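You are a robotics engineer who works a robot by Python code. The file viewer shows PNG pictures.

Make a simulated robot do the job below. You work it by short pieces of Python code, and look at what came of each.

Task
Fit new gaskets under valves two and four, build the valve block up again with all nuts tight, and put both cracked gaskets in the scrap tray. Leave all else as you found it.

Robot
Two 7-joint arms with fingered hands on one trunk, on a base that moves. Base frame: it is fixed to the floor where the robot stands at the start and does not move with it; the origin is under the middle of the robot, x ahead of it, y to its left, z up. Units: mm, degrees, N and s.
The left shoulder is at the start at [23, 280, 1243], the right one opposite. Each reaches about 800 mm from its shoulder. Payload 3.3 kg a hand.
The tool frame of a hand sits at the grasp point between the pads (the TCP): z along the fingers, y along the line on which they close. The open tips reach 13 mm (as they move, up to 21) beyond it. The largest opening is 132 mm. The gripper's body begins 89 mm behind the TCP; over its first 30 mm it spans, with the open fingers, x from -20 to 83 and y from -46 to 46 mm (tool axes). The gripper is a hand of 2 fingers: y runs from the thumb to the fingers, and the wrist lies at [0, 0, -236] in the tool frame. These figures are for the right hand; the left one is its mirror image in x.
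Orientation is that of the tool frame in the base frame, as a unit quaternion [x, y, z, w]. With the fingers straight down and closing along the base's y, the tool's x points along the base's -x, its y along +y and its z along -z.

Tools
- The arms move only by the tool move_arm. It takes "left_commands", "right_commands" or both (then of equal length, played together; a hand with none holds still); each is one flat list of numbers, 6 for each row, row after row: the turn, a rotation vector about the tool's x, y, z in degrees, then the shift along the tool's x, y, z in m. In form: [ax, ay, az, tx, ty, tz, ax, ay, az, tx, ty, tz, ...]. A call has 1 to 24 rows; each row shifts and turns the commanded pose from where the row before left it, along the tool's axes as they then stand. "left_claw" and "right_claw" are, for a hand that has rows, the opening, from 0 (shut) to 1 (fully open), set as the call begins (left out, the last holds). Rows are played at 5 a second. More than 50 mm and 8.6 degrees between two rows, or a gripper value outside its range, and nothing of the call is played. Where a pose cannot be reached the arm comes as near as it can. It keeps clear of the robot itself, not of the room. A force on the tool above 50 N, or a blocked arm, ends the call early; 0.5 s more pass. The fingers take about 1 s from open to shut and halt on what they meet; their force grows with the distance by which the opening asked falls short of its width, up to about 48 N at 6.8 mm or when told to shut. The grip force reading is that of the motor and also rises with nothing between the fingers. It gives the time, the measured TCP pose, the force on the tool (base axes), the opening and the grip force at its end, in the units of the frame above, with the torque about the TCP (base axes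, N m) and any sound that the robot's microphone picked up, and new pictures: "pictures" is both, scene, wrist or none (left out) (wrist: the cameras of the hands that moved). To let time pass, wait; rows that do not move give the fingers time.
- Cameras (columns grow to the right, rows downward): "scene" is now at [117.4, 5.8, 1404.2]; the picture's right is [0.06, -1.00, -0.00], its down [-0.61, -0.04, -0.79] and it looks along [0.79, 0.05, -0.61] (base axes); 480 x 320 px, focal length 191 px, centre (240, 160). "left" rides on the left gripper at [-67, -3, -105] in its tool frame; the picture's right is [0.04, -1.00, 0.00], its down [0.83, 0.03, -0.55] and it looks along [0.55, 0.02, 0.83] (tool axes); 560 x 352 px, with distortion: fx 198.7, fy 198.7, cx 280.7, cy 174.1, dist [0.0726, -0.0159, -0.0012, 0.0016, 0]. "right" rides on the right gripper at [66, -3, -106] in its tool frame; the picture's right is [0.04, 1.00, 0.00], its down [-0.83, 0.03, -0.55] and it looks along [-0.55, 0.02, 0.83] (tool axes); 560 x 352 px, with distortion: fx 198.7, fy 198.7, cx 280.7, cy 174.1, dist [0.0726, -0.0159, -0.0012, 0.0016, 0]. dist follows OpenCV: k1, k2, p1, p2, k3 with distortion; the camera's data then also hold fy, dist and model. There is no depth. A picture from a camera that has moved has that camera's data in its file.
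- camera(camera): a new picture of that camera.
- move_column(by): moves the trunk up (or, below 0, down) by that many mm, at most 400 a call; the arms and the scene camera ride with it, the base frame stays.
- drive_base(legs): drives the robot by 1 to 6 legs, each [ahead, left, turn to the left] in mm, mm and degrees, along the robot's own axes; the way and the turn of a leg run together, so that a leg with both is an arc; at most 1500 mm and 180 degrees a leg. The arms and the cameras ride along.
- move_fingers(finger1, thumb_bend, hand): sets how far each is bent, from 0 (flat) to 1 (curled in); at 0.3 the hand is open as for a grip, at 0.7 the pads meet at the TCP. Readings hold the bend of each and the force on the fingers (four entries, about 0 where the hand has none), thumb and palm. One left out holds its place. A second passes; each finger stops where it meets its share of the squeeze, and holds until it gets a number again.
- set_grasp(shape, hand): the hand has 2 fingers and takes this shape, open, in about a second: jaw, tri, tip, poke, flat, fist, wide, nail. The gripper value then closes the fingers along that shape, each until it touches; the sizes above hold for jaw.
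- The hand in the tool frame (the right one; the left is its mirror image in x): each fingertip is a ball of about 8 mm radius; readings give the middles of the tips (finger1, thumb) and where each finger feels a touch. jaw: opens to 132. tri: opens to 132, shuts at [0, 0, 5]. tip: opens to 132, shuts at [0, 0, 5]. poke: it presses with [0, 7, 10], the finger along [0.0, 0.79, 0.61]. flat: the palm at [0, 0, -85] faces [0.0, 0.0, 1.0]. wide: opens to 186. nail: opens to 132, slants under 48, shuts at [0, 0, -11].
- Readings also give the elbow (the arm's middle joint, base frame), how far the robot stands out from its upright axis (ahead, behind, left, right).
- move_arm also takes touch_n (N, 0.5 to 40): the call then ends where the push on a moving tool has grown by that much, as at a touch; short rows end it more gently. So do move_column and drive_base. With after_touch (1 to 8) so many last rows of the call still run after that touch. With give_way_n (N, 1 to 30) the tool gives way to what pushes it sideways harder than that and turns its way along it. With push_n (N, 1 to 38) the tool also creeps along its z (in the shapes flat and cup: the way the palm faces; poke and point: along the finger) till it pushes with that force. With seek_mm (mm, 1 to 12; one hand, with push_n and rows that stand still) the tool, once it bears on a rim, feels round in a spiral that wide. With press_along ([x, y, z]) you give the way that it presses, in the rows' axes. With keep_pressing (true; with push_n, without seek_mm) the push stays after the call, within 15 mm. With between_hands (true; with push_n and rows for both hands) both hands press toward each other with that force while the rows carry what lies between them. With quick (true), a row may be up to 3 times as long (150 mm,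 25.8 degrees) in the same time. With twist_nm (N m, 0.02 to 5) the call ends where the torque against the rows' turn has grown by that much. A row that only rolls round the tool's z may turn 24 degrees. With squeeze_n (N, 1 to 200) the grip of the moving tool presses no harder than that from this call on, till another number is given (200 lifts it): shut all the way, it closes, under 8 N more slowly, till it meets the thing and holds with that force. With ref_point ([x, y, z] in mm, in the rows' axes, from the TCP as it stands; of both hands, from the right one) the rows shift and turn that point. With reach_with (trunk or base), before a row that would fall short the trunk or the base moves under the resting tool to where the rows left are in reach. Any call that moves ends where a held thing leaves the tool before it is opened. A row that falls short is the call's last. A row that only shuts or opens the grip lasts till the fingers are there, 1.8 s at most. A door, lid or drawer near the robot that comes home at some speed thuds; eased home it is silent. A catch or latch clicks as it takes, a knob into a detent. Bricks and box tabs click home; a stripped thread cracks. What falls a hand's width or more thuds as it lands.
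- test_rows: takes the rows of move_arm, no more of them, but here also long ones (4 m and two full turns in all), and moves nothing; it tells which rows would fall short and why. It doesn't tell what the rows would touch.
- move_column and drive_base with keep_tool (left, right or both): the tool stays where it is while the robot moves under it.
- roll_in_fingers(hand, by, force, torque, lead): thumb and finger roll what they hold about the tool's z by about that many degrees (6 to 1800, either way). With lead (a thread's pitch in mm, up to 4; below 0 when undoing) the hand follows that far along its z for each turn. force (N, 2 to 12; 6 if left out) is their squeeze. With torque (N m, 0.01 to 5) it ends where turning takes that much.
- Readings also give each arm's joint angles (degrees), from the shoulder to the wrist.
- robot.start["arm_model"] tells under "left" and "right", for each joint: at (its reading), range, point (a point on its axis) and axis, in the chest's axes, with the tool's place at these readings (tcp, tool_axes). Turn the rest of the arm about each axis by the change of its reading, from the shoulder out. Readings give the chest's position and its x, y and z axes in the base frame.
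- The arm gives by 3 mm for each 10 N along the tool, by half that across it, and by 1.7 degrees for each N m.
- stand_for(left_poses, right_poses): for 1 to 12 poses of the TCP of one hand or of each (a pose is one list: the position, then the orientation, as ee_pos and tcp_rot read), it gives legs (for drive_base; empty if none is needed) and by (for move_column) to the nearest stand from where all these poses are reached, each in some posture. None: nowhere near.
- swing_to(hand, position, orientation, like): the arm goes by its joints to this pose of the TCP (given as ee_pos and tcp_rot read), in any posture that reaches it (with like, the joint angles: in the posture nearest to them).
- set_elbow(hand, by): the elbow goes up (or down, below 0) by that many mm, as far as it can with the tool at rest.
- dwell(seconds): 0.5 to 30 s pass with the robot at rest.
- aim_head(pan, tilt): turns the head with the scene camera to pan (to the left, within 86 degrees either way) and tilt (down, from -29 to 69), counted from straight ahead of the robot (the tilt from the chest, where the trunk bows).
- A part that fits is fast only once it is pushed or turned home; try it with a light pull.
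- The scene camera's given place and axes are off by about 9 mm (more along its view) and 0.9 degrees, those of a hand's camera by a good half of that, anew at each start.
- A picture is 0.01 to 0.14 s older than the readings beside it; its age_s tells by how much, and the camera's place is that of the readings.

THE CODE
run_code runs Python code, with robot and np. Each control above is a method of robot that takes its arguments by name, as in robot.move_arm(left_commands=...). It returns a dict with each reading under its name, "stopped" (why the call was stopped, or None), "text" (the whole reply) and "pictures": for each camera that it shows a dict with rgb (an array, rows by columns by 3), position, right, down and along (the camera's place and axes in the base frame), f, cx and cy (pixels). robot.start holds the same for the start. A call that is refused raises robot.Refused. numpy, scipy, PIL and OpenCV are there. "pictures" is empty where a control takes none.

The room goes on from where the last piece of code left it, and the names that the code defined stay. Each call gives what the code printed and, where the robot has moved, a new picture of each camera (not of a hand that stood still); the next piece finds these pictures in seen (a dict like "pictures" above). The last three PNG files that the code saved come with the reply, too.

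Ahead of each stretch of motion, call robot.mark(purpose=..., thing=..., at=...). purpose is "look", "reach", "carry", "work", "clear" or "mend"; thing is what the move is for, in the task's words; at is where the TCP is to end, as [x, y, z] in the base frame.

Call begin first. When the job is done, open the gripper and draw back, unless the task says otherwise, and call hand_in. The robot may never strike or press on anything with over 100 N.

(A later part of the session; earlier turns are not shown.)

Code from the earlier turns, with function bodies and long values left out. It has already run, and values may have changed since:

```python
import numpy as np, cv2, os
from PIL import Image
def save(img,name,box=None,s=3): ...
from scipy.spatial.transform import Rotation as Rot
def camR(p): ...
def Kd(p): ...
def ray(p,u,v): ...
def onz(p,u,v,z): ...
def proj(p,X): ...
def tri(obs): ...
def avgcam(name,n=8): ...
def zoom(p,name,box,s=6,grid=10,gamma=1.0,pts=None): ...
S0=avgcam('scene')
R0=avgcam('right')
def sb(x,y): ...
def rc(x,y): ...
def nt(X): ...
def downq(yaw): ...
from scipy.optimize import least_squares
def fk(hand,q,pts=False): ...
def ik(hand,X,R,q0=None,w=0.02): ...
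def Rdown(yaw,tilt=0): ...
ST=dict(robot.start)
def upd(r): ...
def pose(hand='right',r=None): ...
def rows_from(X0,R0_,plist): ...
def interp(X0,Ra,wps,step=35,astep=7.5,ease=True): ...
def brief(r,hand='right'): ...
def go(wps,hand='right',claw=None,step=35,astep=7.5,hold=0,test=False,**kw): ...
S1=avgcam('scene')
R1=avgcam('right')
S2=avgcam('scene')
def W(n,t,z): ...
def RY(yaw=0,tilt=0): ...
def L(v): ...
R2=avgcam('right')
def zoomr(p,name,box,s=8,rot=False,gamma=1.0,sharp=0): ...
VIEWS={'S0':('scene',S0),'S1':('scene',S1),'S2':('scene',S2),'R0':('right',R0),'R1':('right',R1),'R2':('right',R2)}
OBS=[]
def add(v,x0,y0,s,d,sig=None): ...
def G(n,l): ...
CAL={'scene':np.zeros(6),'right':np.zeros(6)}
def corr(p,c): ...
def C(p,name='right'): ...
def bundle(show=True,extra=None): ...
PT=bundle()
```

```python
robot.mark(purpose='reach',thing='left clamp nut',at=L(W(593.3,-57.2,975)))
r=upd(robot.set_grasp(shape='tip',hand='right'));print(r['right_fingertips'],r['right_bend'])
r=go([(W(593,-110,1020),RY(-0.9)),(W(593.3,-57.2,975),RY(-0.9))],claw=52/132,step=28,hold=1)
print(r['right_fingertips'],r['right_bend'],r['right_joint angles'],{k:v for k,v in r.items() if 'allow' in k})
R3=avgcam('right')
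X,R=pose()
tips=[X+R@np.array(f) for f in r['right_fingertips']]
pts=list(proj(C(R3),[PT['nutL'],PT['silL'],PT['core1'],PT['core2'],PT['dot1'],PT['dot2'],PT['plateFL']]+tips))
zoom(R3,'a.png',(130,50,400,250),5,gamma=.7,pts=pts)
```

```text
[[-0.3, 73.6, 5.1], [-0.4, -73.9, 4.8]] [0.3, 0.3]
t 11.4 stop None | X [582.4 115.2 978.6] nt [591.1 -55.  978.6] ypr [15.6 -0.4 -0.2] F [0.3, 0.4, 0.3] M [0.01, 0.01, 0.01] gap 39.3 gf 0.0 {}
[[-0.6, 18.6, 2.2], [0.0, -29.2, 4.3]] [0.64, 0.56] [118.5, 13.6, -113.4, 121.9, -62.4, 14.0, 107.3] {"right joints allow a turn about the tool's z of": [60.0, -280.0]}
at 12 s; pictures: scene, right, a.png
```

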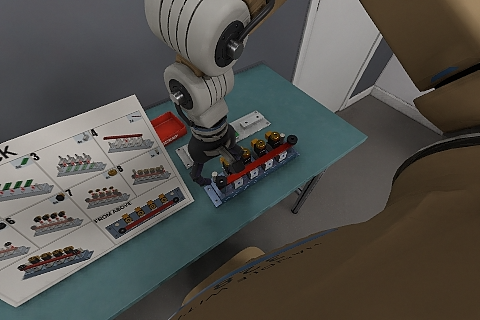

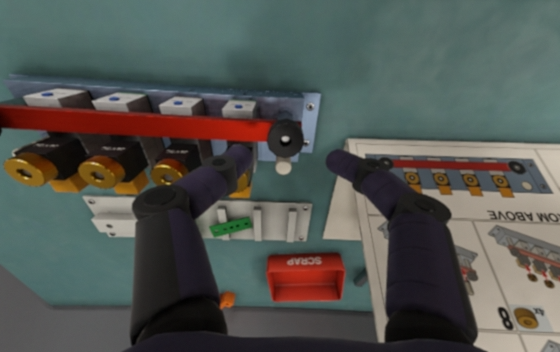

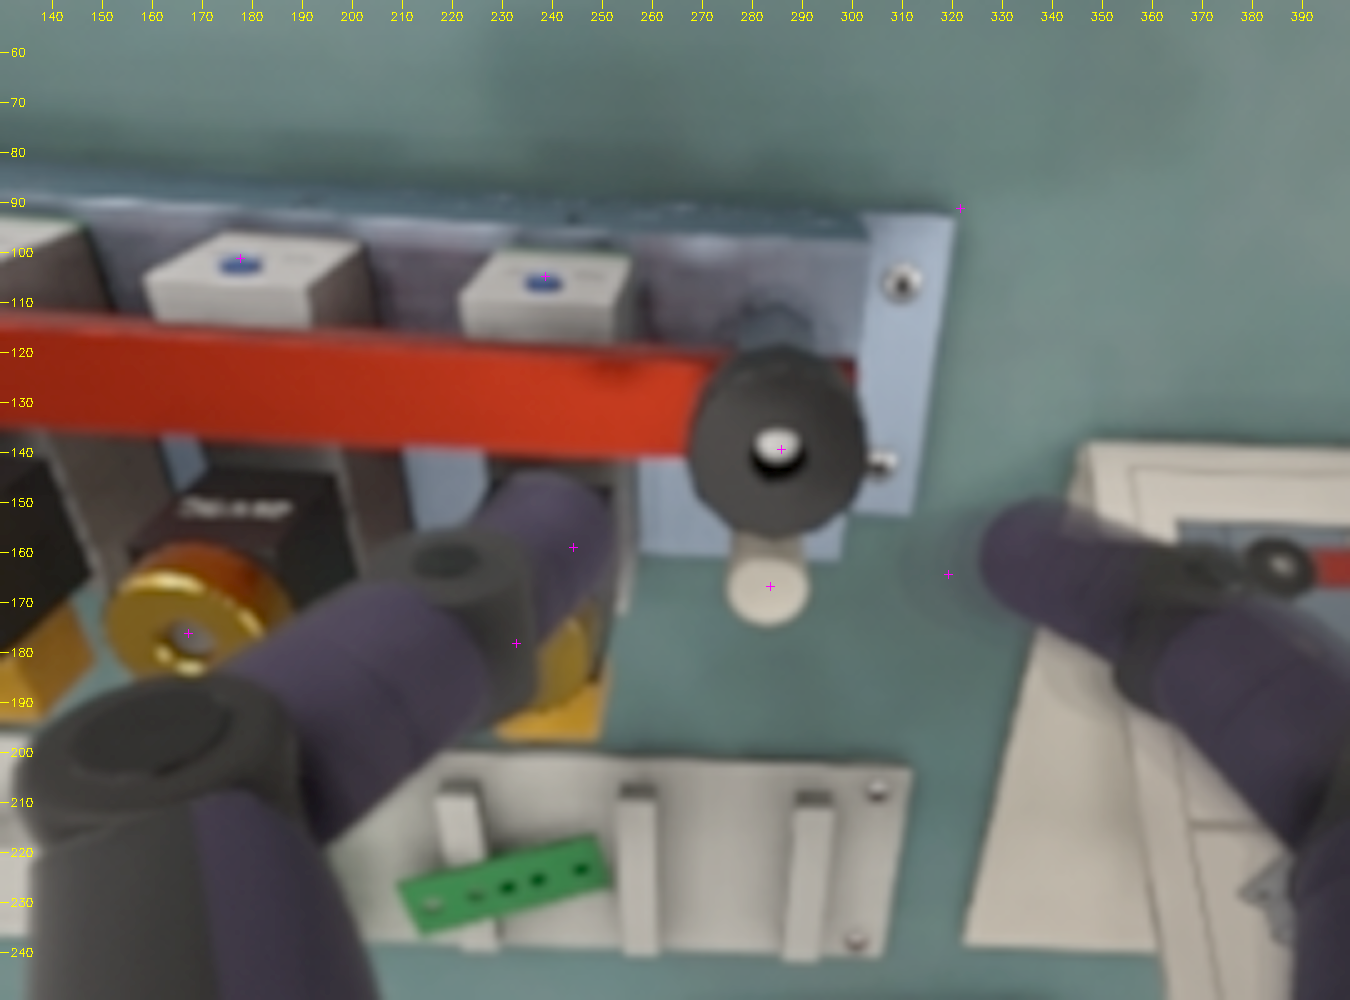

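```python
c=robot.camera(camera='right');print(c['text']);print(c.keys())
R3=avgcam('right');print(nt(R3['position']))
zoom(R3,'a.png',(200,80,380,200),7,gamma=.6)
```

```text
taken
dict_keys(['stopped', 'text', 'taken', 'pictures'])
[ 523.7  -56.6 1083.2]
at 12 s; pictures: a.png
```

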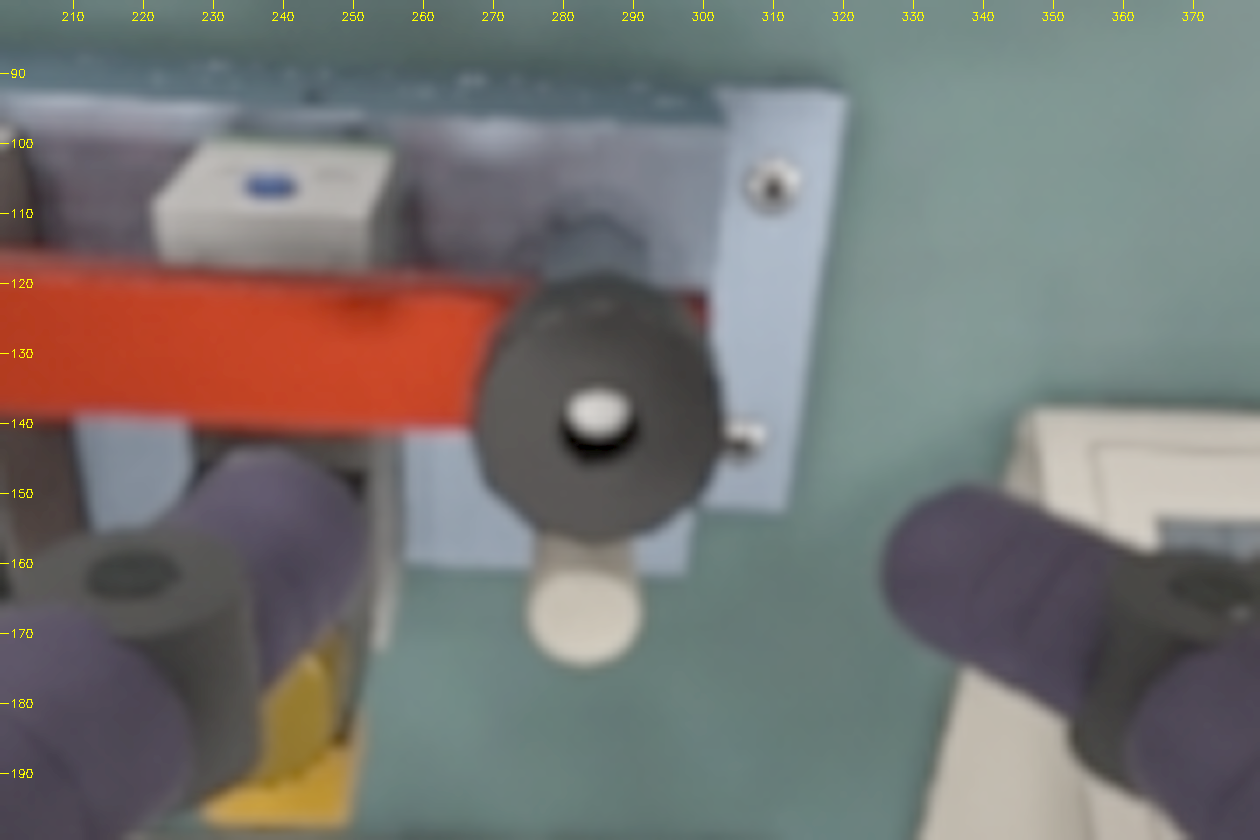

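```python
VIEWS['R3']=('right',R3)
add('R3',200,80,7,dict(nutL=(599,425),silL=(583,617),dot1=(271,186),plateFL=(848,91),plateBL=(788,512),pscFL=(773,186)))
add('R3',130,50,5,dict(dot2=(240,265),core2=(190,635),rackFL=(913,768),rackBL=(881,957),scFL=(878,791),scBL=(856,941),**G('g1',[(433,904),(476,896),(508,887),(538,880),(581,869)])))
t=robot.test_rows(right_commands=[0,0,0,0,0,0]);print(t)
# TCP from camera pose
X,R=pose();p=r['pictures'] 
Rc0=camR(robot.start['pictures']['right']);X0,R0_=pose('right',robot.start)
CAM_T=R0_.T@(np.array(robot.start['pictures']['right']['position'])-X0);CAM_R=Rc0@R0_
print(CAM_T,CAM_R.round(3).tolist())
def tcp_from(p):
    R=camR(p).T@CAM_R; return np.array(p['position'])-R@CAM_T,R
def now():
    p=robot.camera(camera='right')['pictures']['right'];X,R=tcp_from(p)
    ST['right_ee_pos']=list(X);ST['right_tcp_rot']=list(Rot.from_matrix(R).as_quat());return X,R
def ypr(R): return Rot.from_matrix(R@Rot.from_quat([0,1,0,0]).as_matrix().T).as_euler('ZYX',degrees=True)-[16.5,0,0]
print(nt(tcp_from(R2)[0]))
X,R=now();print(X,nt(X),ypr(R))
go([(W(593.3,-57.2,968),RY(100))],test=True)
```

```text
{'stopped': None, 'text': 'every row is in reach\nright fingertips at the last pose, as now bent (base frame): [[576.0, 146.0, 972.0], [593.0, 83.0, 972.0]]', 'every row is in reach': '', 'right fingertips at the last pose, as now bent (base frame)': [[576.0, 146.0, 972.0], [593.0, 83.0, 972.0]], 'pictures': {}}
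[  64.4   -3.  -106.2] [[0.042, 0.999, -0.001], [-0.833, 0.034, -0.552], [-0.551, 0.024, 0.834]]
[ 585.8 -188.4 1044.1]
[580.5 114.4 977.5] [589.1 -55.2 977.5] [-1.  -0.5 -0.3]
14 every row is in reach
right fingertips at the last pose, as now bent (base frame): [[561.0, 102.0, 962.0], [619.0, 131.0, 962.0]]
at 12 s; pictures: scene
```

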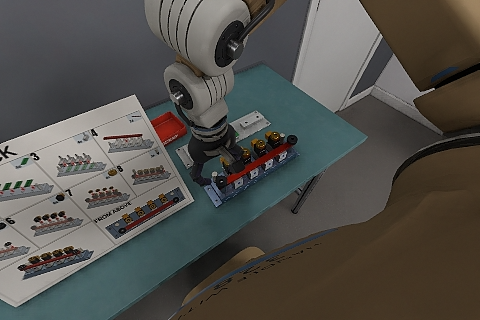

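```python
CAM_T=np.array([66,-3,-106.])
def cmdpos():
    t=robot.test_rows(right_commands=[0,0,0,0,0,0]);k=[k for k in t if 'fingertips' in k][0]
    return np.array(t[k])
def status(r=None):
    if r is not None and r.get('pictures',{}).get('right') is not None:
        X,R=pose('right',r);print(' camoff',R.T@(np.array(r['pictures']['right']['position'])-X))
    X,R=now();tp=cmdpos()
    print(' now',nt(X),'ypr',ypr(R),'cmd tips mid',nt(tp.mean(0)),'tips',ST['right_fingertips'],'j',ST['right_joint angles'])
    return X,R
now()
robot.mark(purpose='reach',thing='left clamp nut',at=L(W(593.3,-57.2,968)))
r=go([(W(593.3,-57.2,975),RY(70)),(W(593.3,-57.2,968),RY(100))],astep=8.4,hold=2,pictures='wrist')
status(r)
R4=avgcam('right');X,R=pose()
tips=[X+R@np.array(f) for f in r['right_fingertips']]
pts=list(proj(C(R4),[PT['nutL'],PT['silL'],PT['core1'],PT['plateBL'],PT['plateFL'],PT['scFL']]+tips))
zoom(R4,'a.png',(150,20,420,230),5,gamma=.6,pts=pts)
```

```text
t 14.7 stop None | X [586.5 115.6 966.5] nt [595.2 -55.7 966.5] ypr [116.6  -0.2   0.3] F [0.3, 0.2, 0.3] M [-0.02, 0.0, -0.01] gap 51.6 gf 0.0 {}
 camoff [  67.1   -2.5 -106.3]
 now [595.3 -56.6 966.9] ypr [99.9 -0.3  0.1] cmd tips mid [596.  -56.6 962. ] tips [[0.0, 34.5, 5.2], [-1.1, -34.6, 4.8]] j [122.4, 11.1, -122.4, 120.8, -52.8, 14.5, 5.7]
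at 15 s; pictures: scene, right, a.png
```

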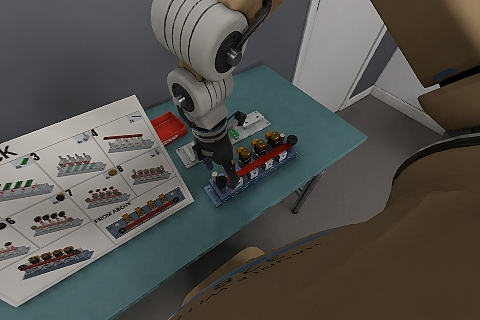

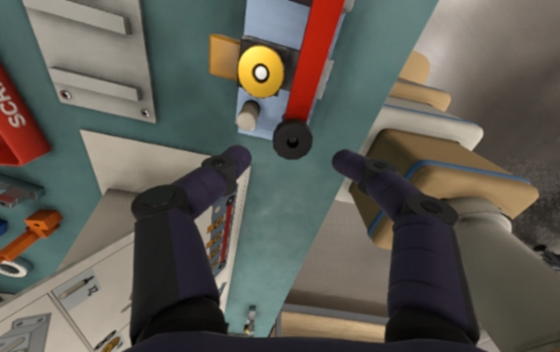

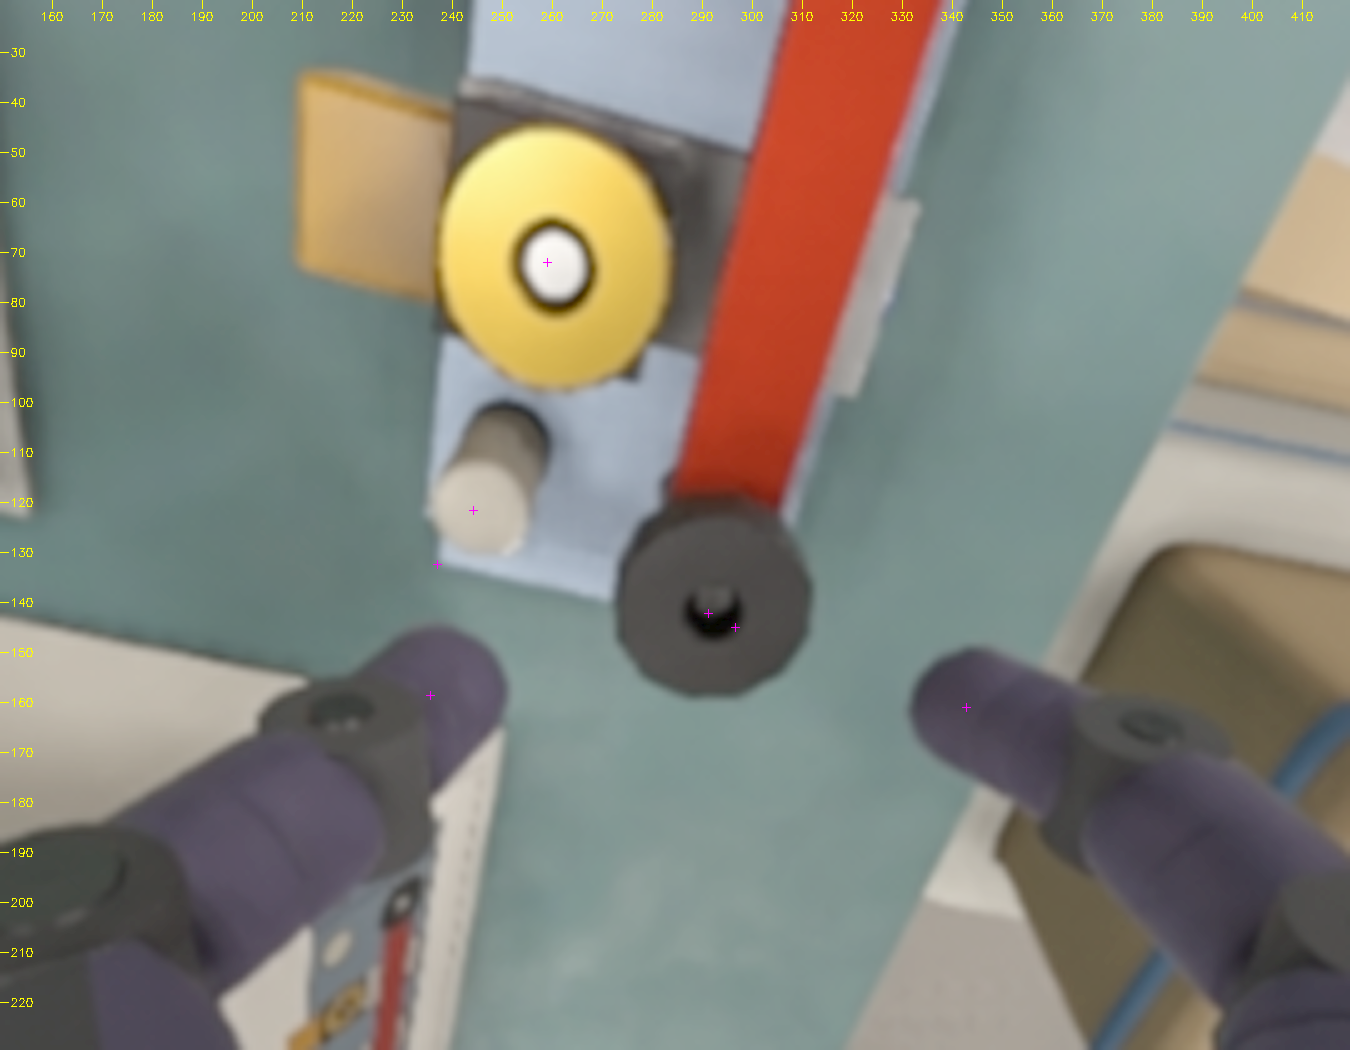

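```python
VIEWS['R4']=('right',R4)
add('R4',150,20,5,dict(nutL=(713,610),silL=(482,508),core1=(555,265),plateBL=(441,566)))
TIPOBS=[([0,34.5,5.2],150+975/5-.5,20+712/5-.5),([-.5,-34.6,4.8],150+440/5-.5,20+692/5-.5)]
pnom=dict(R4);pnom['position']=CAM_T;pnom['right'],pnom['down'],pnom['along']=CAM_R
def extra(P,cal):
    p=corr(pnom,cal['right'])
    return ((proj(p,[t[0] for t in TIPOBS])-np.array([t[1:] for t in TIPOBS]))/0.9).ravel()
PT=bundle(extra=extra)
# heights of bar etc
def fitz(p1,a,p2,b): X,e=tri([(p1,*a),(p2,*b)]);return nt(X),e
def zz(x0,y0,s): return lambda X,Y:(x0+X/s-.5,y0+Y/s-.5)
z4=zz(150,20,5);z3=zz(200,80,7);z2a=zz(160,65,8);z2b=zz(290,70,8);z0=zz(280,140,8)
print('valve1 top front corners',fitz(C(R3),z3(153,205),C(R4),z4(921,203)),fitz(C(R3),z3(370,212),C(R4),z4(857,398)))
for z in (910,914,918,922):
    print(z,'R4',[nt(onz(C(R4),*z4(*a),z))[0].round(1) for a in [(787,0),(942,0),(679,470),(783,490)]],'R3',[nt(onz(C(R3),*z3(*a),z))[0].round(1) for a in [(100,418),(100,277),(400,428),(400,290)]])
```

```text
rms 0.46 {'scene': [-1.01, 4.96, 19.95, -0.19, -0.33, 1.0], 'right': [-5.04, 2.85, -0.54, -0.16, -0.54, -0.22]} sd [0.44, 0.5, 0.91, 0.12, 0.11, 0.11]
dv {'S0': [0.0, 0.09, 0.02, -0.03, -0.0, -0.0], 'S1': [-0.1, -0.02, 0.1, 0.02, -0.03, -0.01], 'S2': [0.09, -0.04, -0.08, 0.01, 0.03, 0.02], 'R0': [-0.0, 0.04, 0.0, -0.01, 0.0, 0.02], 'R1': [-0.34, 0.08, -0.06, -0.01, -0.08, -0.02], 'R2': [0.2, 0.22, 0.44, -0.02, 0.05, -0.02], 'R3': [0.27, -0.26, -0.29, 0.03, 0.02, 0.01], 'R4': [0.13, -0.11, -0.12, 0.01, 0.0, 0.0]}
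core1 [ 622.7 -100.7  950.8] [0.4 0.5 1.3]
core2 [ 621.8 -153.1  951.5] [0.5 0.5 1.1]
core3 [ 620.6 -205.2  952.3] [0.8 0.5 1.5]
core4 [ 619.4 -256.9  952.9] [0.9 0.6 1.6]
dot1 [ 576.1 -100.1  905.5] [0.5 0.5 1.3]
dot2 [ 575.3 -152.4  905.2] [0.5 0.5 1.2]
dot3 [ 574.4 -204.4  904.8] [0.6 0.5 1.5]
dot4 [ 573.5 -256.3  905.4] [0.7 0.6 1.6]
g1_0 [ 783.9 -162.2  870.8] [1.  0.7 1.5]
g1_1 [ 782.  -148.9  867.6] [1.  0.7 1.6]
g1_2 [ 781.  -139.4  865. ] [1.  0.7 1.5]
g1_3 [ 778.9 -129.6  863.8] [1.  0.7 1.5]
g1_4 [ 777.4 -116.1  860.4] [0.9 0.7 1.5]
g2_0 [ 752.3 -206.4  865.6] [1.  0.7 1.7]
g2_1 [ 765.9 -206.7  866.3] [1.  0.8 1.7]
g2_2 [ 776.6 -206.8  865.5] [1.1 0.8 1.7]
g2_3 [ 786.5 -207.   865.5] [1.1 0.8 1.8]
g2_4 [ 800.5 -207.2  865.3] [1.2 0.8 1.8]
h1 [ 774.7 -322.2  870.6] [1.2 0.9 1.7]
h2 [ 775.1 -271.7  871.2] [1.1 0.8 1.7]
nutL [593.4 -58.2 936.3] [0.4 0.4 1.1]
nutR [ 588.9 -298.5  936.8] [0.8 0.7 1.6]
plateBL [645.5 -21.  857.3] [0.5 0.6 1.5]
plateFL [573.9 -20.  854.3] [0.5 0.6 1.4]
plateFR [ 569.4 -336.4  853.7] [1.  0.9 1.9]
rackBL [823.1 -12.9 856.5] [1.1 1.  1.7]
rackBR [ 818.2 -351.9  856.6] [1.5 1.  1.9]
rackFL [735.4 -11.  853.4] [0.8 0.8 1.6]
rackFR [ 728.8 -350.6  854.9] [1.2 0.9 1.7]
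scBL [816.3 -22.7 855.5] [1.1 1.  1.7]
scBR [ 809.5 -342.   857.8] [1.5 1.  1.9]
scFL [744.6 -21.  854.6] [0.8 0.8 1.6]
scFR [ 738.6 -340.9  856.6] [1.1 0.9 1.7]
silL [631.3 -59.1 917.4] [0.4 0.5 1.2]
silR [ 627.1 -299.2  917.7] [1.  0.7 1.8]
valve1 top front corners (array([ 577. , -112.9,  914.1]), [0.2, 0.2]) (array([577.1, -86.9, 913.5]), [0.1, 0.1])
910 R4 [np.float64(601.0), np.float64(581.7), np.float64(601.2), np.float64(583.5)] R3 [np.float64(606.9), np.float64(587.5), np.float64(606.9), np.float64(587.8)]
914 R4 [np.float64(601.3), np.float64(582.5), np.float64(601.5), np.float64(584.3)] R3 [np.float64(605.0), np.float64(586.1), np.float64(605.1), np.float64(586.4)]
918 R4 [np.float64(601.7), np.float64(583.3), np.float64(601.8), np.float64(585.0)] R3 [np.float64(603.2), np.float64(584.7), np.float64(603.2), np.float64(585.0)]
922 R4 [np.float64(602.0), np.float64(584.1), np.float64(602.1), np.float64(585.8)] R3 [np.float64(601.3), np.float64(583.2), np.float64(601.4), np.float64(583.6)]
at 15 s; pictures: none, as the robot has not moved
```

```python
NL=nt(PT['nutL']);NR=nt(PT['nutR'])
now()
robot.mark(purpose='reach',thing='left clamp nut',at=L(W(NL[0],NL[1],936)))
r=go([(W(NL[0],NL[1],950),RY(100)),(W(NL[0],NL[1],936),RY(100),7)],step=10,hold=1,touch_n=6,claw=46/132)
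status(r)
if not r['stopped']:
    r=upd(robot.move_arm(right_commands=[0]*6,right_claw=0.0,squeeze_n=12,pictures='wrist'));brief(r);status(r)
    print({k:v for k,v in r.items() if k.startswith('right') and ('touch' in k or 'force' in k or 'bend' in k)})
    p=avgcam('right',4);zoom(p,'a.png',(200,100,380,220),7,gamma=.6)
```

```text
t 16.5 stop None | X [585.5 112.8 936.4] nt [593.4 -58.1 936.4] ypr [116.5   0.2   0. ] F [0.1, 0.0, -0.4] M [0.0, 0.0, 0.01] gap 46.5 gf 0.0 {}
 now [593.3 -59.6 935.5] ypr [99.9  0.1  0. ] cmd tips mid [593.8 -58.6 931.5] tips [[-0.3, 30.8, 5.5], [-0.3, -30.4, 3.5]] j [117.7, 9.5, -124.4, 120.2, -52.3, 9.2, 5.8]
t 18.1 stop None | X [586.  112.9 936.2] nt [593.9 -58.2 936.2] ypr [116.5   0.2   0. ] F [0.8, -0.4, -0.1] M [-0.01, -0.01, 0.0] gap 26.2 gf 12.0 {}
 camoff [  67.5   -2.4 -105. ]
 now [593.8 -59.6 935.3] ypr [99.9  0.1  0. ] cmd tips mid [594.4 -58.2 931.5] tips [[0.1, 19.3, 5.7], [-0.7, -21.3, 4.3]] j [117.7, 9.6, -124.5, 120.1, -52.3, 9.2, 5.8]
{'right_contact_force': [0.8, -0.4, -0.1], 'right_mean force': [0.27, 0.21, 0.26], 'right_finger_force': 12.0, 'right_bend': [0.63, 0.62], 'right_finger forces': [9.6, 0.1, 0.0, 0.1, 10.5, 0.0], 'right_touch': [[-0.4, 14.6, 5.8], [0.0, -14.6, 5.1]]}
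at 18 s; pictures: scene, right, a.png
```

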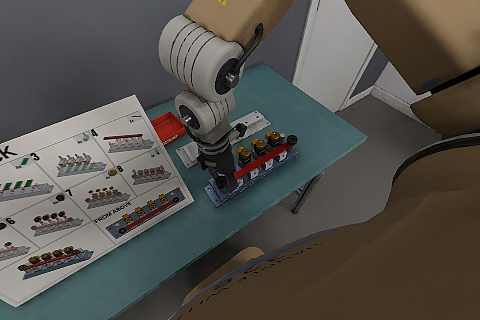

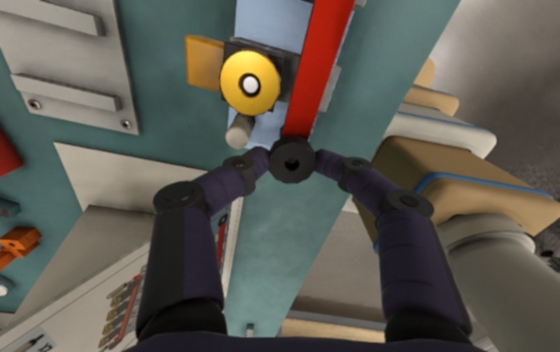

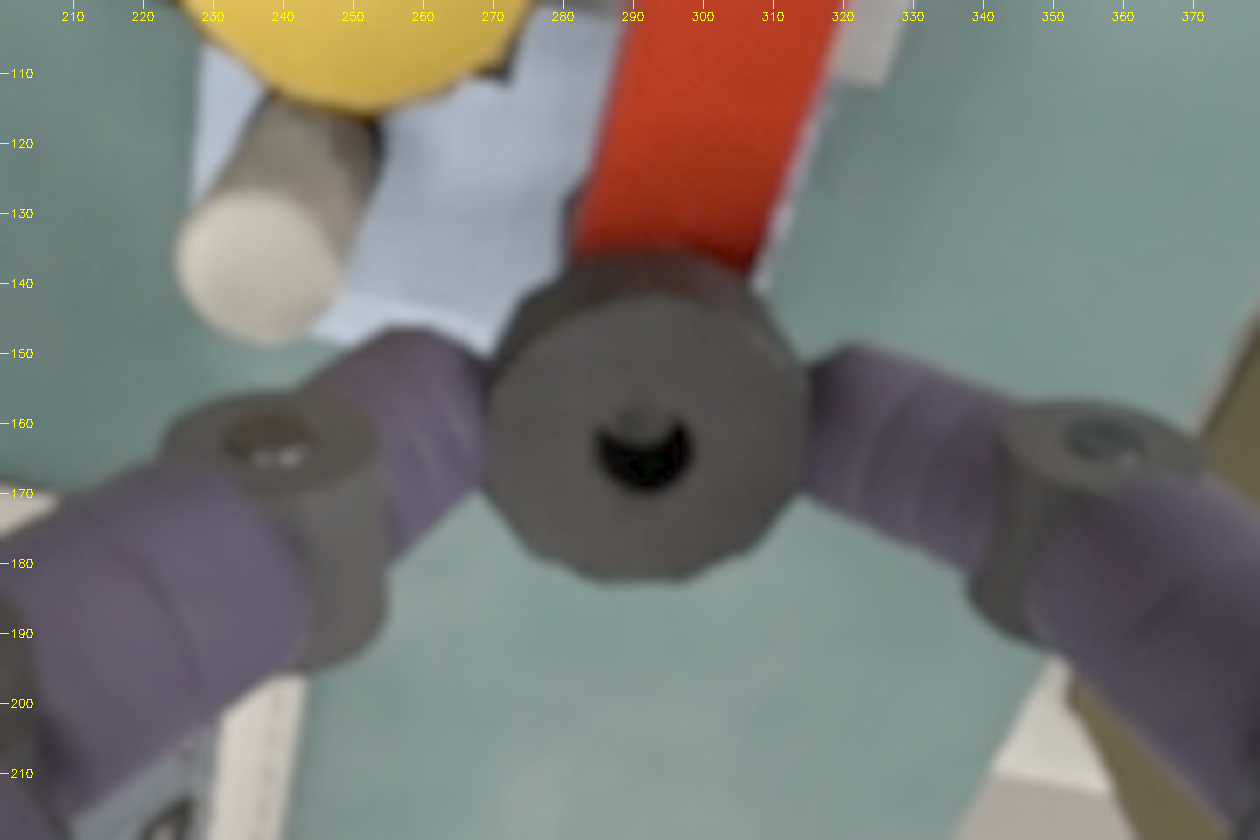

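```python
robot.mark(purpose='work',thing='left clamp nut (undo)',at=L(W(NL[0],NL[1],936)))
r=upd(robot.move_arm(right_commands=[0]*6+[0,0,-1.5,0,0,0],right_claw=0.0,squeeze_n=40));brief(r)
for i in range(4):
    r=upd(robot.move_arm(right_commands=[0,0,-2 if i<3 else -6,0,0,0],twist_nm=1.5));brief(r);print(r.get('right_touch'))
print(r['text'])
p=avgcam('right',4);zoom(p,'a.png',(200,100,380,220),7,gamma=.6)
```

```text
t 18.9 stop None | X [586.  113.  935.9] nt [594.  -58.1 935.9] ypr [118.2   0.3   0.1] F [1.4, 0.3, -1.0] M [0.01, 0.04, -0.02] gap 25.4 gf 40.2 {}
t 19.5 stop None | X [586.  112.9 936.1] nt [593.9 -58.2 936.1] ypr [120.2   0.2   0.1] F [3.5, 1.9, 0.1] M [0.0, 0.0, -0.12] gap 25.4 gf 40.4 {}
[[-0.2, 15.2, 4.0], [-0.4, -13.6, 4.7]]
t 20.0 stop None | X [586.1 112.9 935.8] nt [594.  -58.2 935.8] ypr [122.    0.3   0.2] F [1.1, 1.4, 0.3] M [0.04, 0.01, -0.05] gap 25.4 gf 39.5 {}
[[0.0, 14.3, 3.9], [0.2, -14.3, 4.2]]
t 20.4 stop None | X [586.  112.8 936. ] nt [593.9 -58.3 936. ] ypr [123.8   0.1  -0.1] F [1.5, 2.0, 0.8] M [-0.05, 0.05, -0.03] gap 25.4 gf 39.7 {}
[[0.2, 14.8, 3.2], [0.3, -14.2, 4.3]]
t 20.9 stop None | X [586.  112.8 936.1] nt [593.9 -58.3 936.1] ypr [129.9  -0.2   0.2] F [1.4, 2.7, -0.7] M [-0.03, 0.02, -0.04] gap 25.4 gf 39.8 {}
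[[0.5, 15.2, 4.0], [0.6, -13.9, 4.3]]
t: 20.9
left_ee_pos: [432.3, 494.6, 1192.1]
left_tcp_rot: [-0.144, 0.99, -0.001, 0.0]
left_contact_force: [0.1, -0.7, 0.2]
left_moment: [-0.01, 0.01, -0.02]
left_finger_gap: 132.0
left_finger_force: 0.0
left_shape: jaw
left_bend: [0.3, 0.3]
left_finger forces: [0.0, 0.1, 0.1, 0.1, 0.0, 0.1]
left_fingertips: [[0.1, 74.7, 4.9], [-0.3, -74.5, 4.6]]
left_joint angles: [162.3, 36.6, -119.8, 122.9, -76.5, 55.0, -102.4]
left_elbow: [235.1, 605.7, 1471.6]
right_ee_pos: [586.0, 112.8, 936.1]
right_tcp_rot: [0.906, -0.423, -0.002, 0.001]
right_contact_force: [1.4, 2.7, -0.7]
right_moment: [-0.03, 0.02, -0.04]
right_finger_gap: 25.4
right_finger_force: 39.8
right_shape: tip
right_bend: [0.64, 0.62]
right_finger forces: [36.1, 0.0, 0.0, 0.0, 38.8, 0.0]
right_fingertips: [[0.0, 18.9, 3.7], [0.3, -18.2, 4.1]]
right_touch: [[0.5, 15.2, 4.0], [0.6, -13.9, 4.3]]
right_joint angles: [118.0, 9.5, -125.2, 120.0, -51.3, 9.5, -8.0]
right_elbow: [612.2, -52.5, 1362.1]
right joints allow a turn about the tool's z of: [180.0, -170.0]
trunk travel left (down, up): [-524.0, 237.0]
robot x, y, heading: [250.8, 158.8, 16.9]
stands out: [371.0, 301.0, 507.0, 375.0]
chest position: [256.5, 162.0, 1241.4]
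chest axes: [[0.9581, 0.2859, -0.0184], [-0.286, 0.9582, -0.001], [0.0173, 0.0063, 0.9998]]
head pan, tilt: [-35.0, 55.0]
at 21 s; pictures: scene, right, a.png
```

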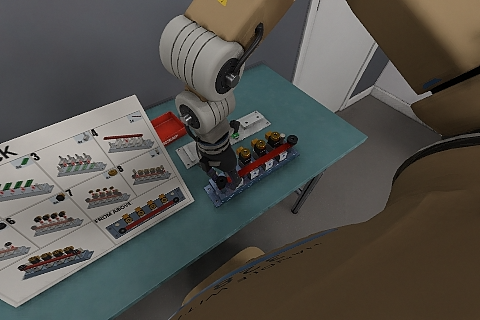

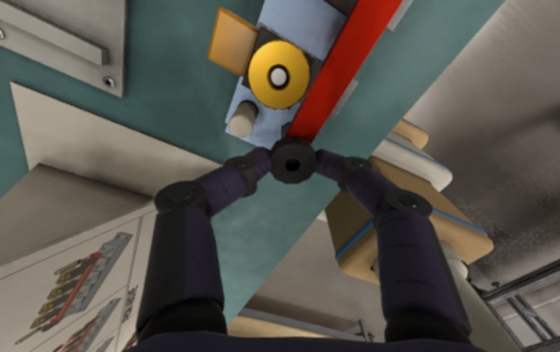

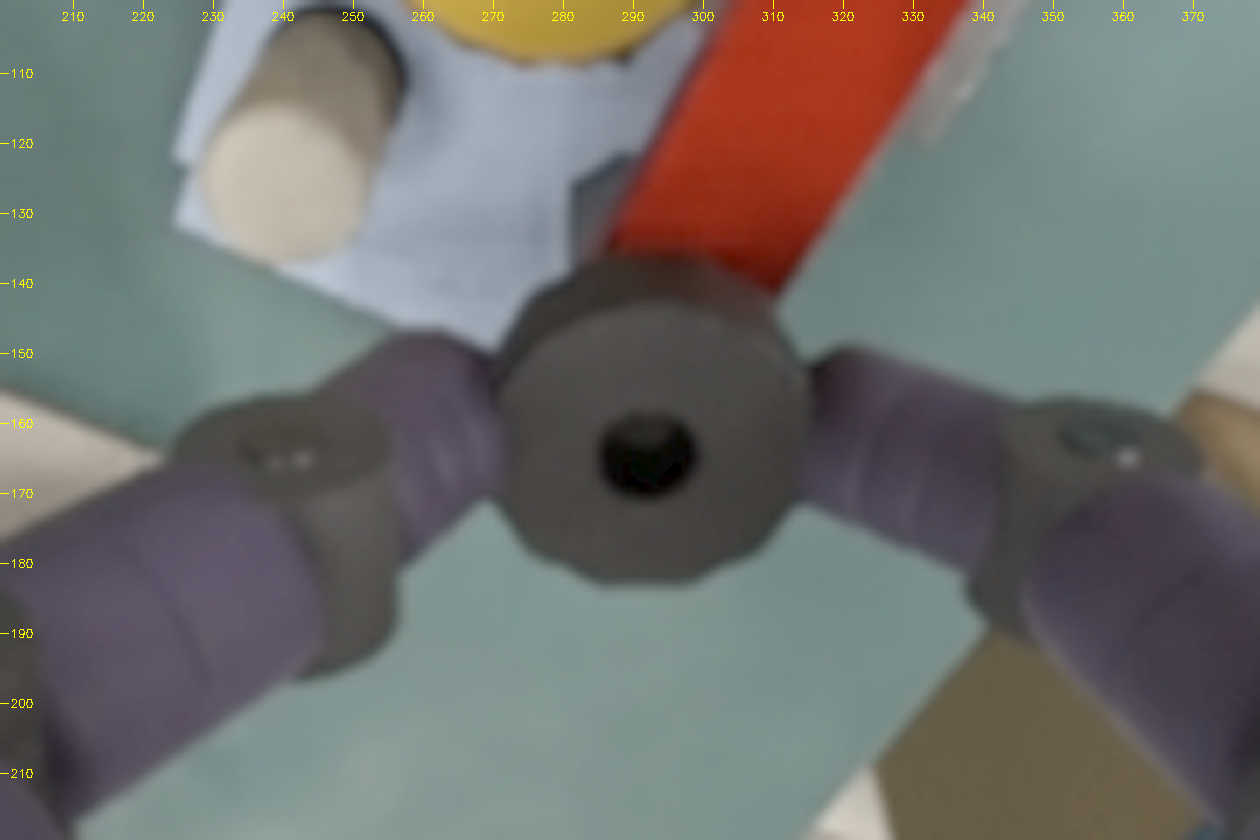

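```python
r=upd(robot.roll_in_fingers(hand='right',by=-50,force=8,lead=-1.25));brief(r)
print('\n'.join(l for l in r['text'].split('\n') if not l.startswith('left')))
p=avgcam('right',4);zoom(p,'a.png',(200,100,380,220),7,gamma=.6)
```

```text
t 27.1 stop None | X [586.3 113.5 936.5] nt [594.4 -57.7 936.5] ypr [-179.9   -0.1    0.2] F [-0.1, -0.1, 0.2] M [0.01, 0.02, -0.01] gap 32.8 gf 0.0 {}
t: 27.1
right_ee_pos: [586.3, 113.5, 936.5]
right_tcp_rot: [1.0, 0.001, -0.001, 0.002]
right_contact_force: [-0.1, -0.1, 0.2]
right_mean force: [0.01, -0.26, 0.2]
right_moment: [0.01, 0.02, -0.01]
right_finger_gap: 32.8
right_finger_force: 0.0
right_shape: tip
right_bend: [0.6, 0.6]
right_finger forces: [0.1, 0.0, 0.0, 0.0, 0.0, 0.0]
right_fingertips: [[-0.1, 25.2, 6.3], [-0.3, -24.4, 5.6]]
right_joint angles: [113.3, 11.9, -119.1, 119.2, -58.8, 8.2, -59.7]
right_elbow: [624.4, -60.8, 1340.4]
trunk travel left (down, up): [-524.0, 237.0]
robot x, y, heading: [250.8, 158.8, 16.9]
stands out: [401.0, 301.0, 507.0, 385.0]
chest position: [254.2, 160.2, 1243.2]
chest axes: [[0.9581, 0.2859, -0.0176], [-0.286, 0.9582, -0.0007], [0.0167, 0.0057, 0.9998]]
head pan, tilt: [-35.0, 55.0]
fingers rolled: -50.0
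strokes: 1
at 27 s; pictures: scene, right, a.png
```

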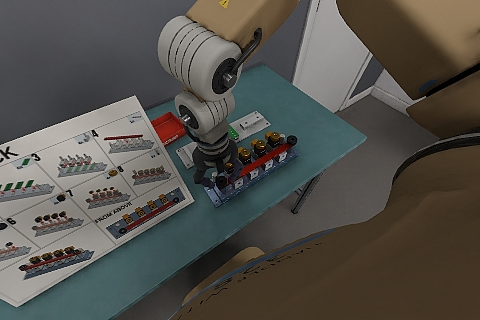

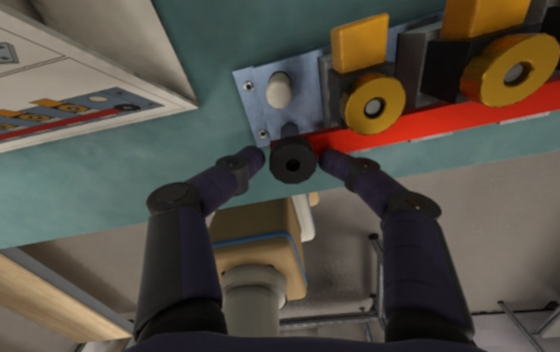

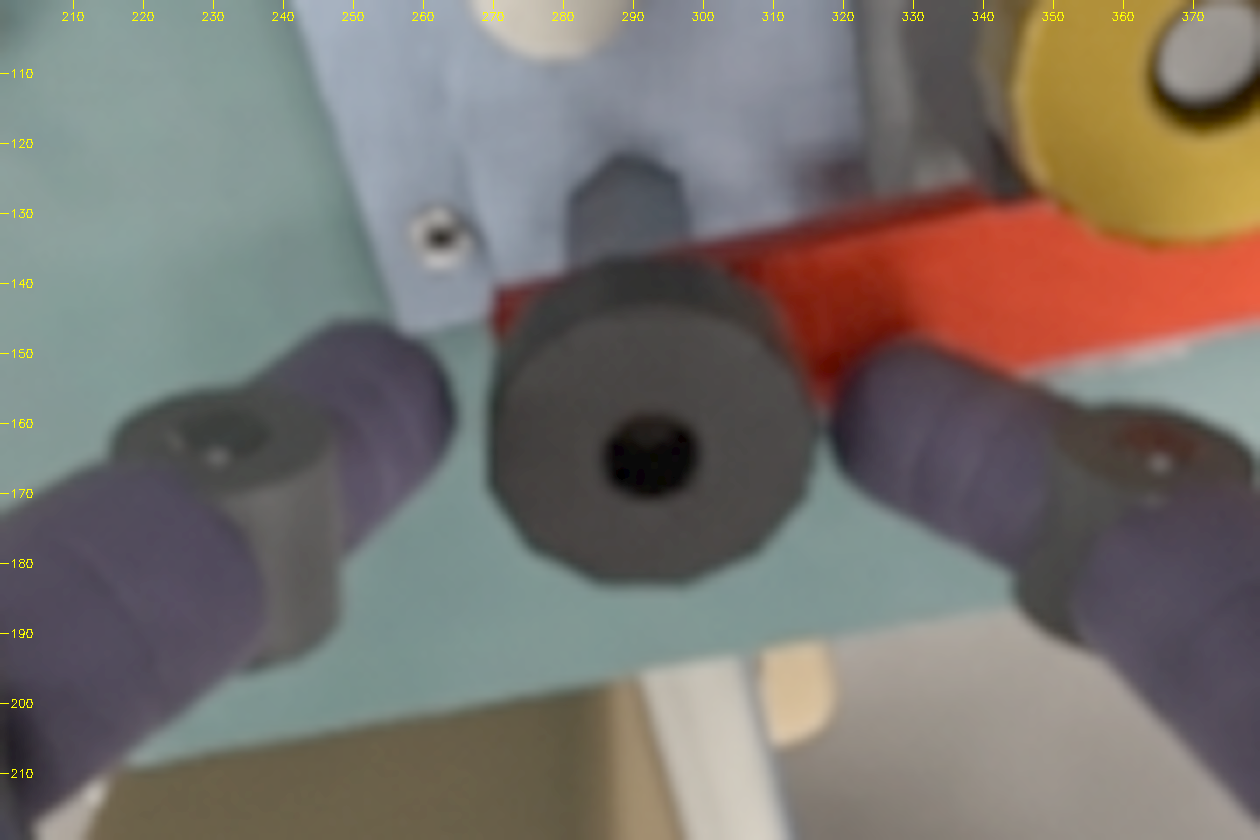

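```python
def yaw_now():
    y=ypr(pose()[1])[0]; return (y+90)%360-90
def rollrows(dyaw,up=0,per=22):
    n=int(np.ceil(abs(dyaw)/per-1e-6)); return [0,0,-dyaw/n,0,0,-up/1000/n]*n
Z6=[0,0,0,0,0,0]
def nutview(p,z=None):
    # centre of the dark hole in the nut
    g=p['rgb'].astype(float).mean(2)[148:182,275:310];m=np.clip(np.percentile(g,60)*0.55-g,0,None)
    ys,xs=np.mgrid[148:182,275:310];return np.array([(m*xs).sum(),(m*ys).sum()])/m.sum()
TURN={'L':-(163.6-100)}
def undo_stroke(key,y0,y1,lead,pull=1.2,back_pull=0,sq=14):
    r=upd(robot.move_arm(right_commands=([] if ST['right_finger_force']<2 else Z6)+rollrows(y0-yaw_now(),-back_pull),right_claw=38/132))
    r=upd(robot.move_arm(right_commands=Z6+rollrows(y1-y0,lead*(y1-y0)/360+pull)+Z6*2,right_claw=0.0,squeeze_n=sq))
    TURN[key]-=y1-y0
    p=robot.camera(camera='right')['pictures']['right']
    print(r['t'],r['stopped'],'turn',round(TURN[key]),'yaw',round(yaw_now(),1),nt(pose()[0]),'Fm',r.get('right_mean force'),'M',r['right_moment'],'touch',r.get('right_touch'),'hole',nutview(p))
    return r
print(robot.test_rows(right_commands=rollrows(-90,1))['text'])
r=undo_stroke('L',72,182,1.25,back_pull=0)
r=undo_stroke('L',72,182,1.25,back_pull=1.2)
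p=avgcam('right',4);zoom(p,'a.png',(200,100,380,220),7,gamma=.6)
```

```text
every row is in reach
right fingertips at the last pose, as now bent (base frame): [[561.0, 113.0, 931.0], [611.0, 113.0, 932.0]]
31.5 None turn -174 yaw 181.8 [593.5 -59.6 936.3] Fm [-0.23, -0.75, 0.02] M [-0.02, 0.01, -0.02] touch [[-0.1, 15.0, 5.0], [-0.5, -13.8, 4.4]] hole [291.5 164.7]
37.7 None turn -284 yaw 182.1 [594.3 -59.2 937.3] Fm [-0.38, -0.36, -1.27] M [-0.01, 0.02, -0.01] touch [[0.4, 14.2, 5.3], [-1.3, -15.5, 3.5]] hole [291.1 164.8]
at 38 s; pictures: scene, right, a.png
```

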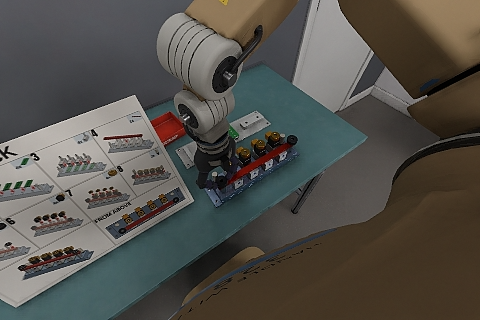

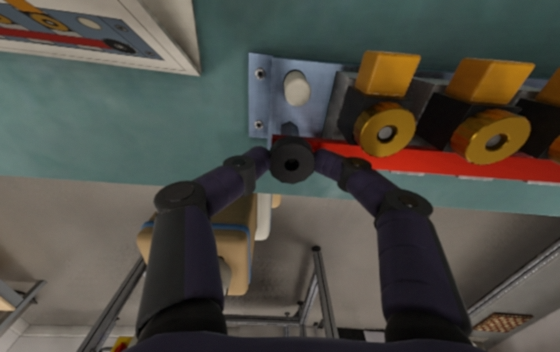

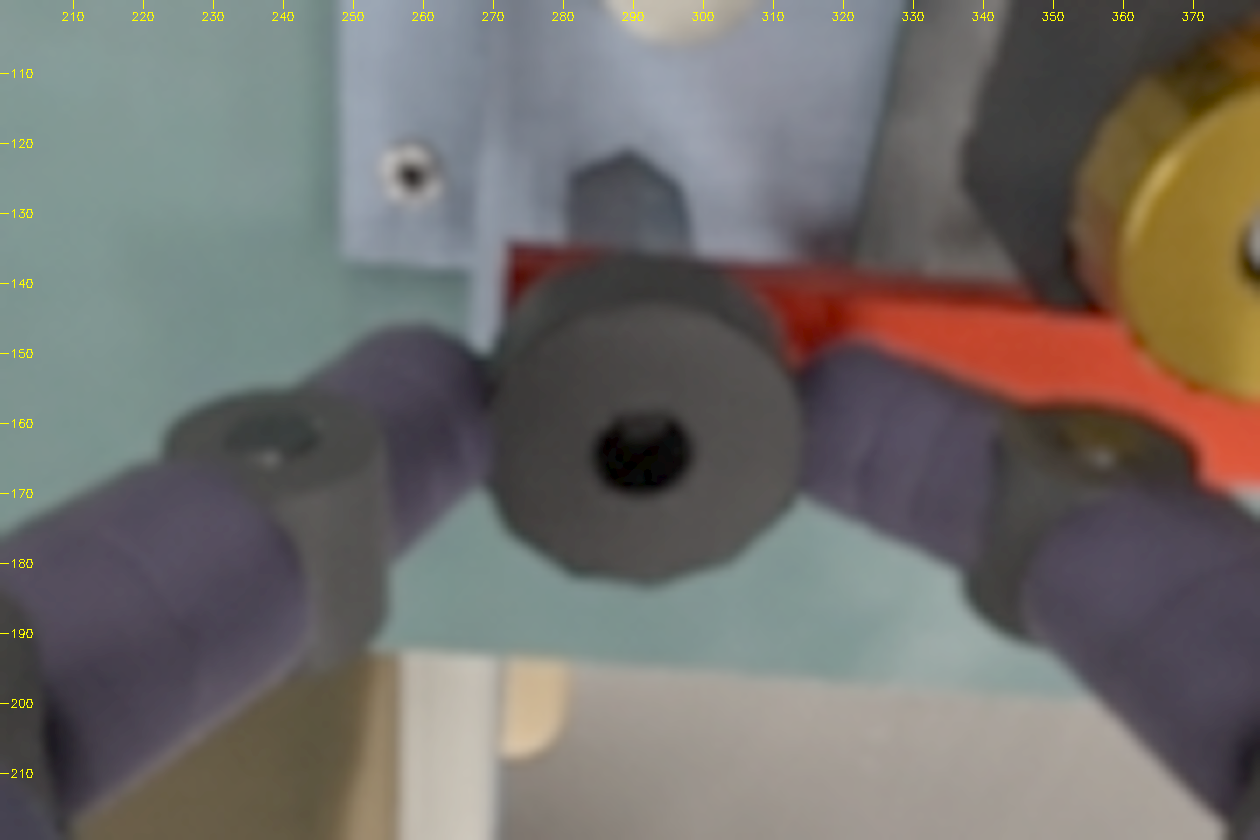

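```python
IMS=[(TURN['L'],p)]
def undo_stroke(key,y0,y1,lead,z0,axis,pull=2.0,sq=14):
    X,R=pose();zs=z0+lead*(-TURN[key])/360
    r=upd(robot.move_arm(right_commands=(Z6 if ST['right_finger_force']>2 else [])+rollrows(y0-yaw_now(),zs-X[2]),right_claw=37/132))
    za=pose()[0][2]
    r=upd(robot.move_arm(right_commands=Z6+rollrows(y1-y0,lead*(y1-y0)/360+pull)+Z6*2,right_claw=0.0,squeeze_n=sq))
    TURN[key]-=y1-y0
    p=avgcam('right',3);IMS.append((TURN[key],p))
    print(r['t'],r['stopped'],'turn',round(TURN[key]),'yaw',round(yaw_now(),1),'za',za,nt(pose()[0]),'Fm',r.get('right_mean force'),'M',r['right_moment'],'touch',r.get('right_touch'),'hole',nutview(p))
    return r
for i in range(4):
    r=undo_stroke('L',72,182,1.25,936,NL)
    if r['stopped'] or r['right_mean force'][2]>-0.8: break
def strip(ims,name,box=(245,110,335,195),s=5):
    x0,y0,x1,y1=box
    Image.fromarray(np.hstack([(255*(cv2.resize(p['rgb'][y0:y1,x0:x1],None,fx=s,fy=s,interpolation=cv2.INTER_CUBIC)/255.)**.6).astype(np.uint8) for _,p in ims])).save(name)
strip([IMS[0],IMS[len(IMS)//2],IMS[-1]],'a.png')
```

```text
43.2 None turn -394 yaw 182.3 za 937.5 [592.8 -59.1 939.3] Fm [1.38, 0.15, -3.03] M [0.02, -0.03, -0.03] touch [[-1.1, 15.2, 5.0], [1.5, -14.7, 4.9]] hole [291.5 164.3]
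48.3 None turn -504 yaw 182.1 za 939.3 [593.2 -58.8 939.6] Fm [1.92, 2.58, -3.04] M [0.05, 0.02, -0.04] touch [[-0.1, 15.5, 5.6], [0.0, -13.6, 4.5]] hole [291.7 163.1]
54.0 None turn -614 yaw 181.8 za 938.5 [594.2 -57.1 940.4] Fm [-1.73, 0.49, -4.33] M [-0.02, -0.05, 0.0] touch [[0.9, 14.5, 5.4], [-0.7, -14.3, 5.6]] hole [292.1 163.4]
59.0 None turn -724 yaw 181.9 za 939.6 [593.7 -57.4 938.9] Fm [-2.33, -0.47, -2.55] M [-0.01, -0.01, -0.05] touch [[-0.7, 15.0, 5.2], [1.7, -13.7, 4.7]] hole [292.  163.3]
at 59 s; pictures: scene, a.png
```

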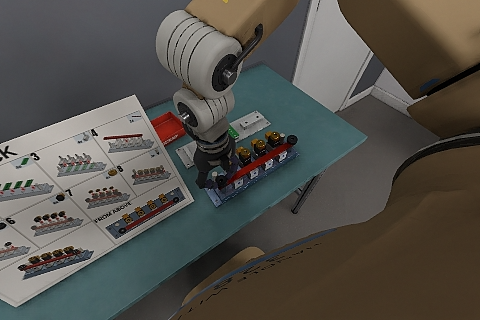

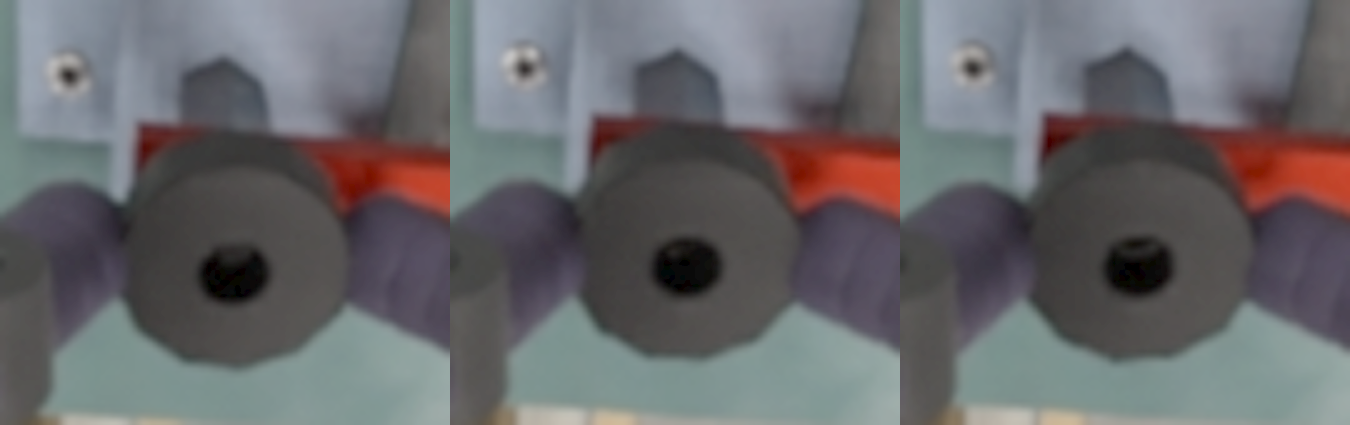

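```python
def toolpt(u,v,x):
    p=corr(pnom,CAL['right']);o,d=ray(p,u,v);return o+d*(x-o[0])/d[0]
for x in (8,10,12):
    print(x,[toolpt(u,v,x) for u,v in [(356.6,162.4),(238,161.6),(409,200),(173,196)]])
print('open',[toolpt(u,v,10) for u,v in [(430,170),(159,160.5),(449,212),(149,199)]])
zoom(IMS[-1][1],'a.png',(110,100,470,352),3,gamma=.6,grid=20)
S=avgcam('scene');zoom(S,'b.png',(170,110,290,220),9,gamma=.6)
```

```text
8 [array([ 8. , 36.3, -9.5]), array([  8. , -30. , -13.5]), array([  8. ,  48.7, -40.7]), array([  8. , -51. , -43.7])]
10 [array([ 10. ,  34.7, -13. ]), array([ 10. , -29.2, -16.9]), array([ 10. ,  46.7, -43.1]), array([ 10. , -49.4, -46. ])]
12 [array([ 12. ,  33.1, -16.6]), array([ 12. , -28.4, -20.3]), array([ 12. ,  44.7, -45.5]), array([ 12. , -47.9, -48.3])]
open [array([ 10. ,  69.9, -18.4]), array([ 10. , -68.3, -19.1]), array([ 10. ,  58.2, -49.3]), array([ 10. , -57.4, -48.2])]
at 59 s; pictures: a.png, b.png
```

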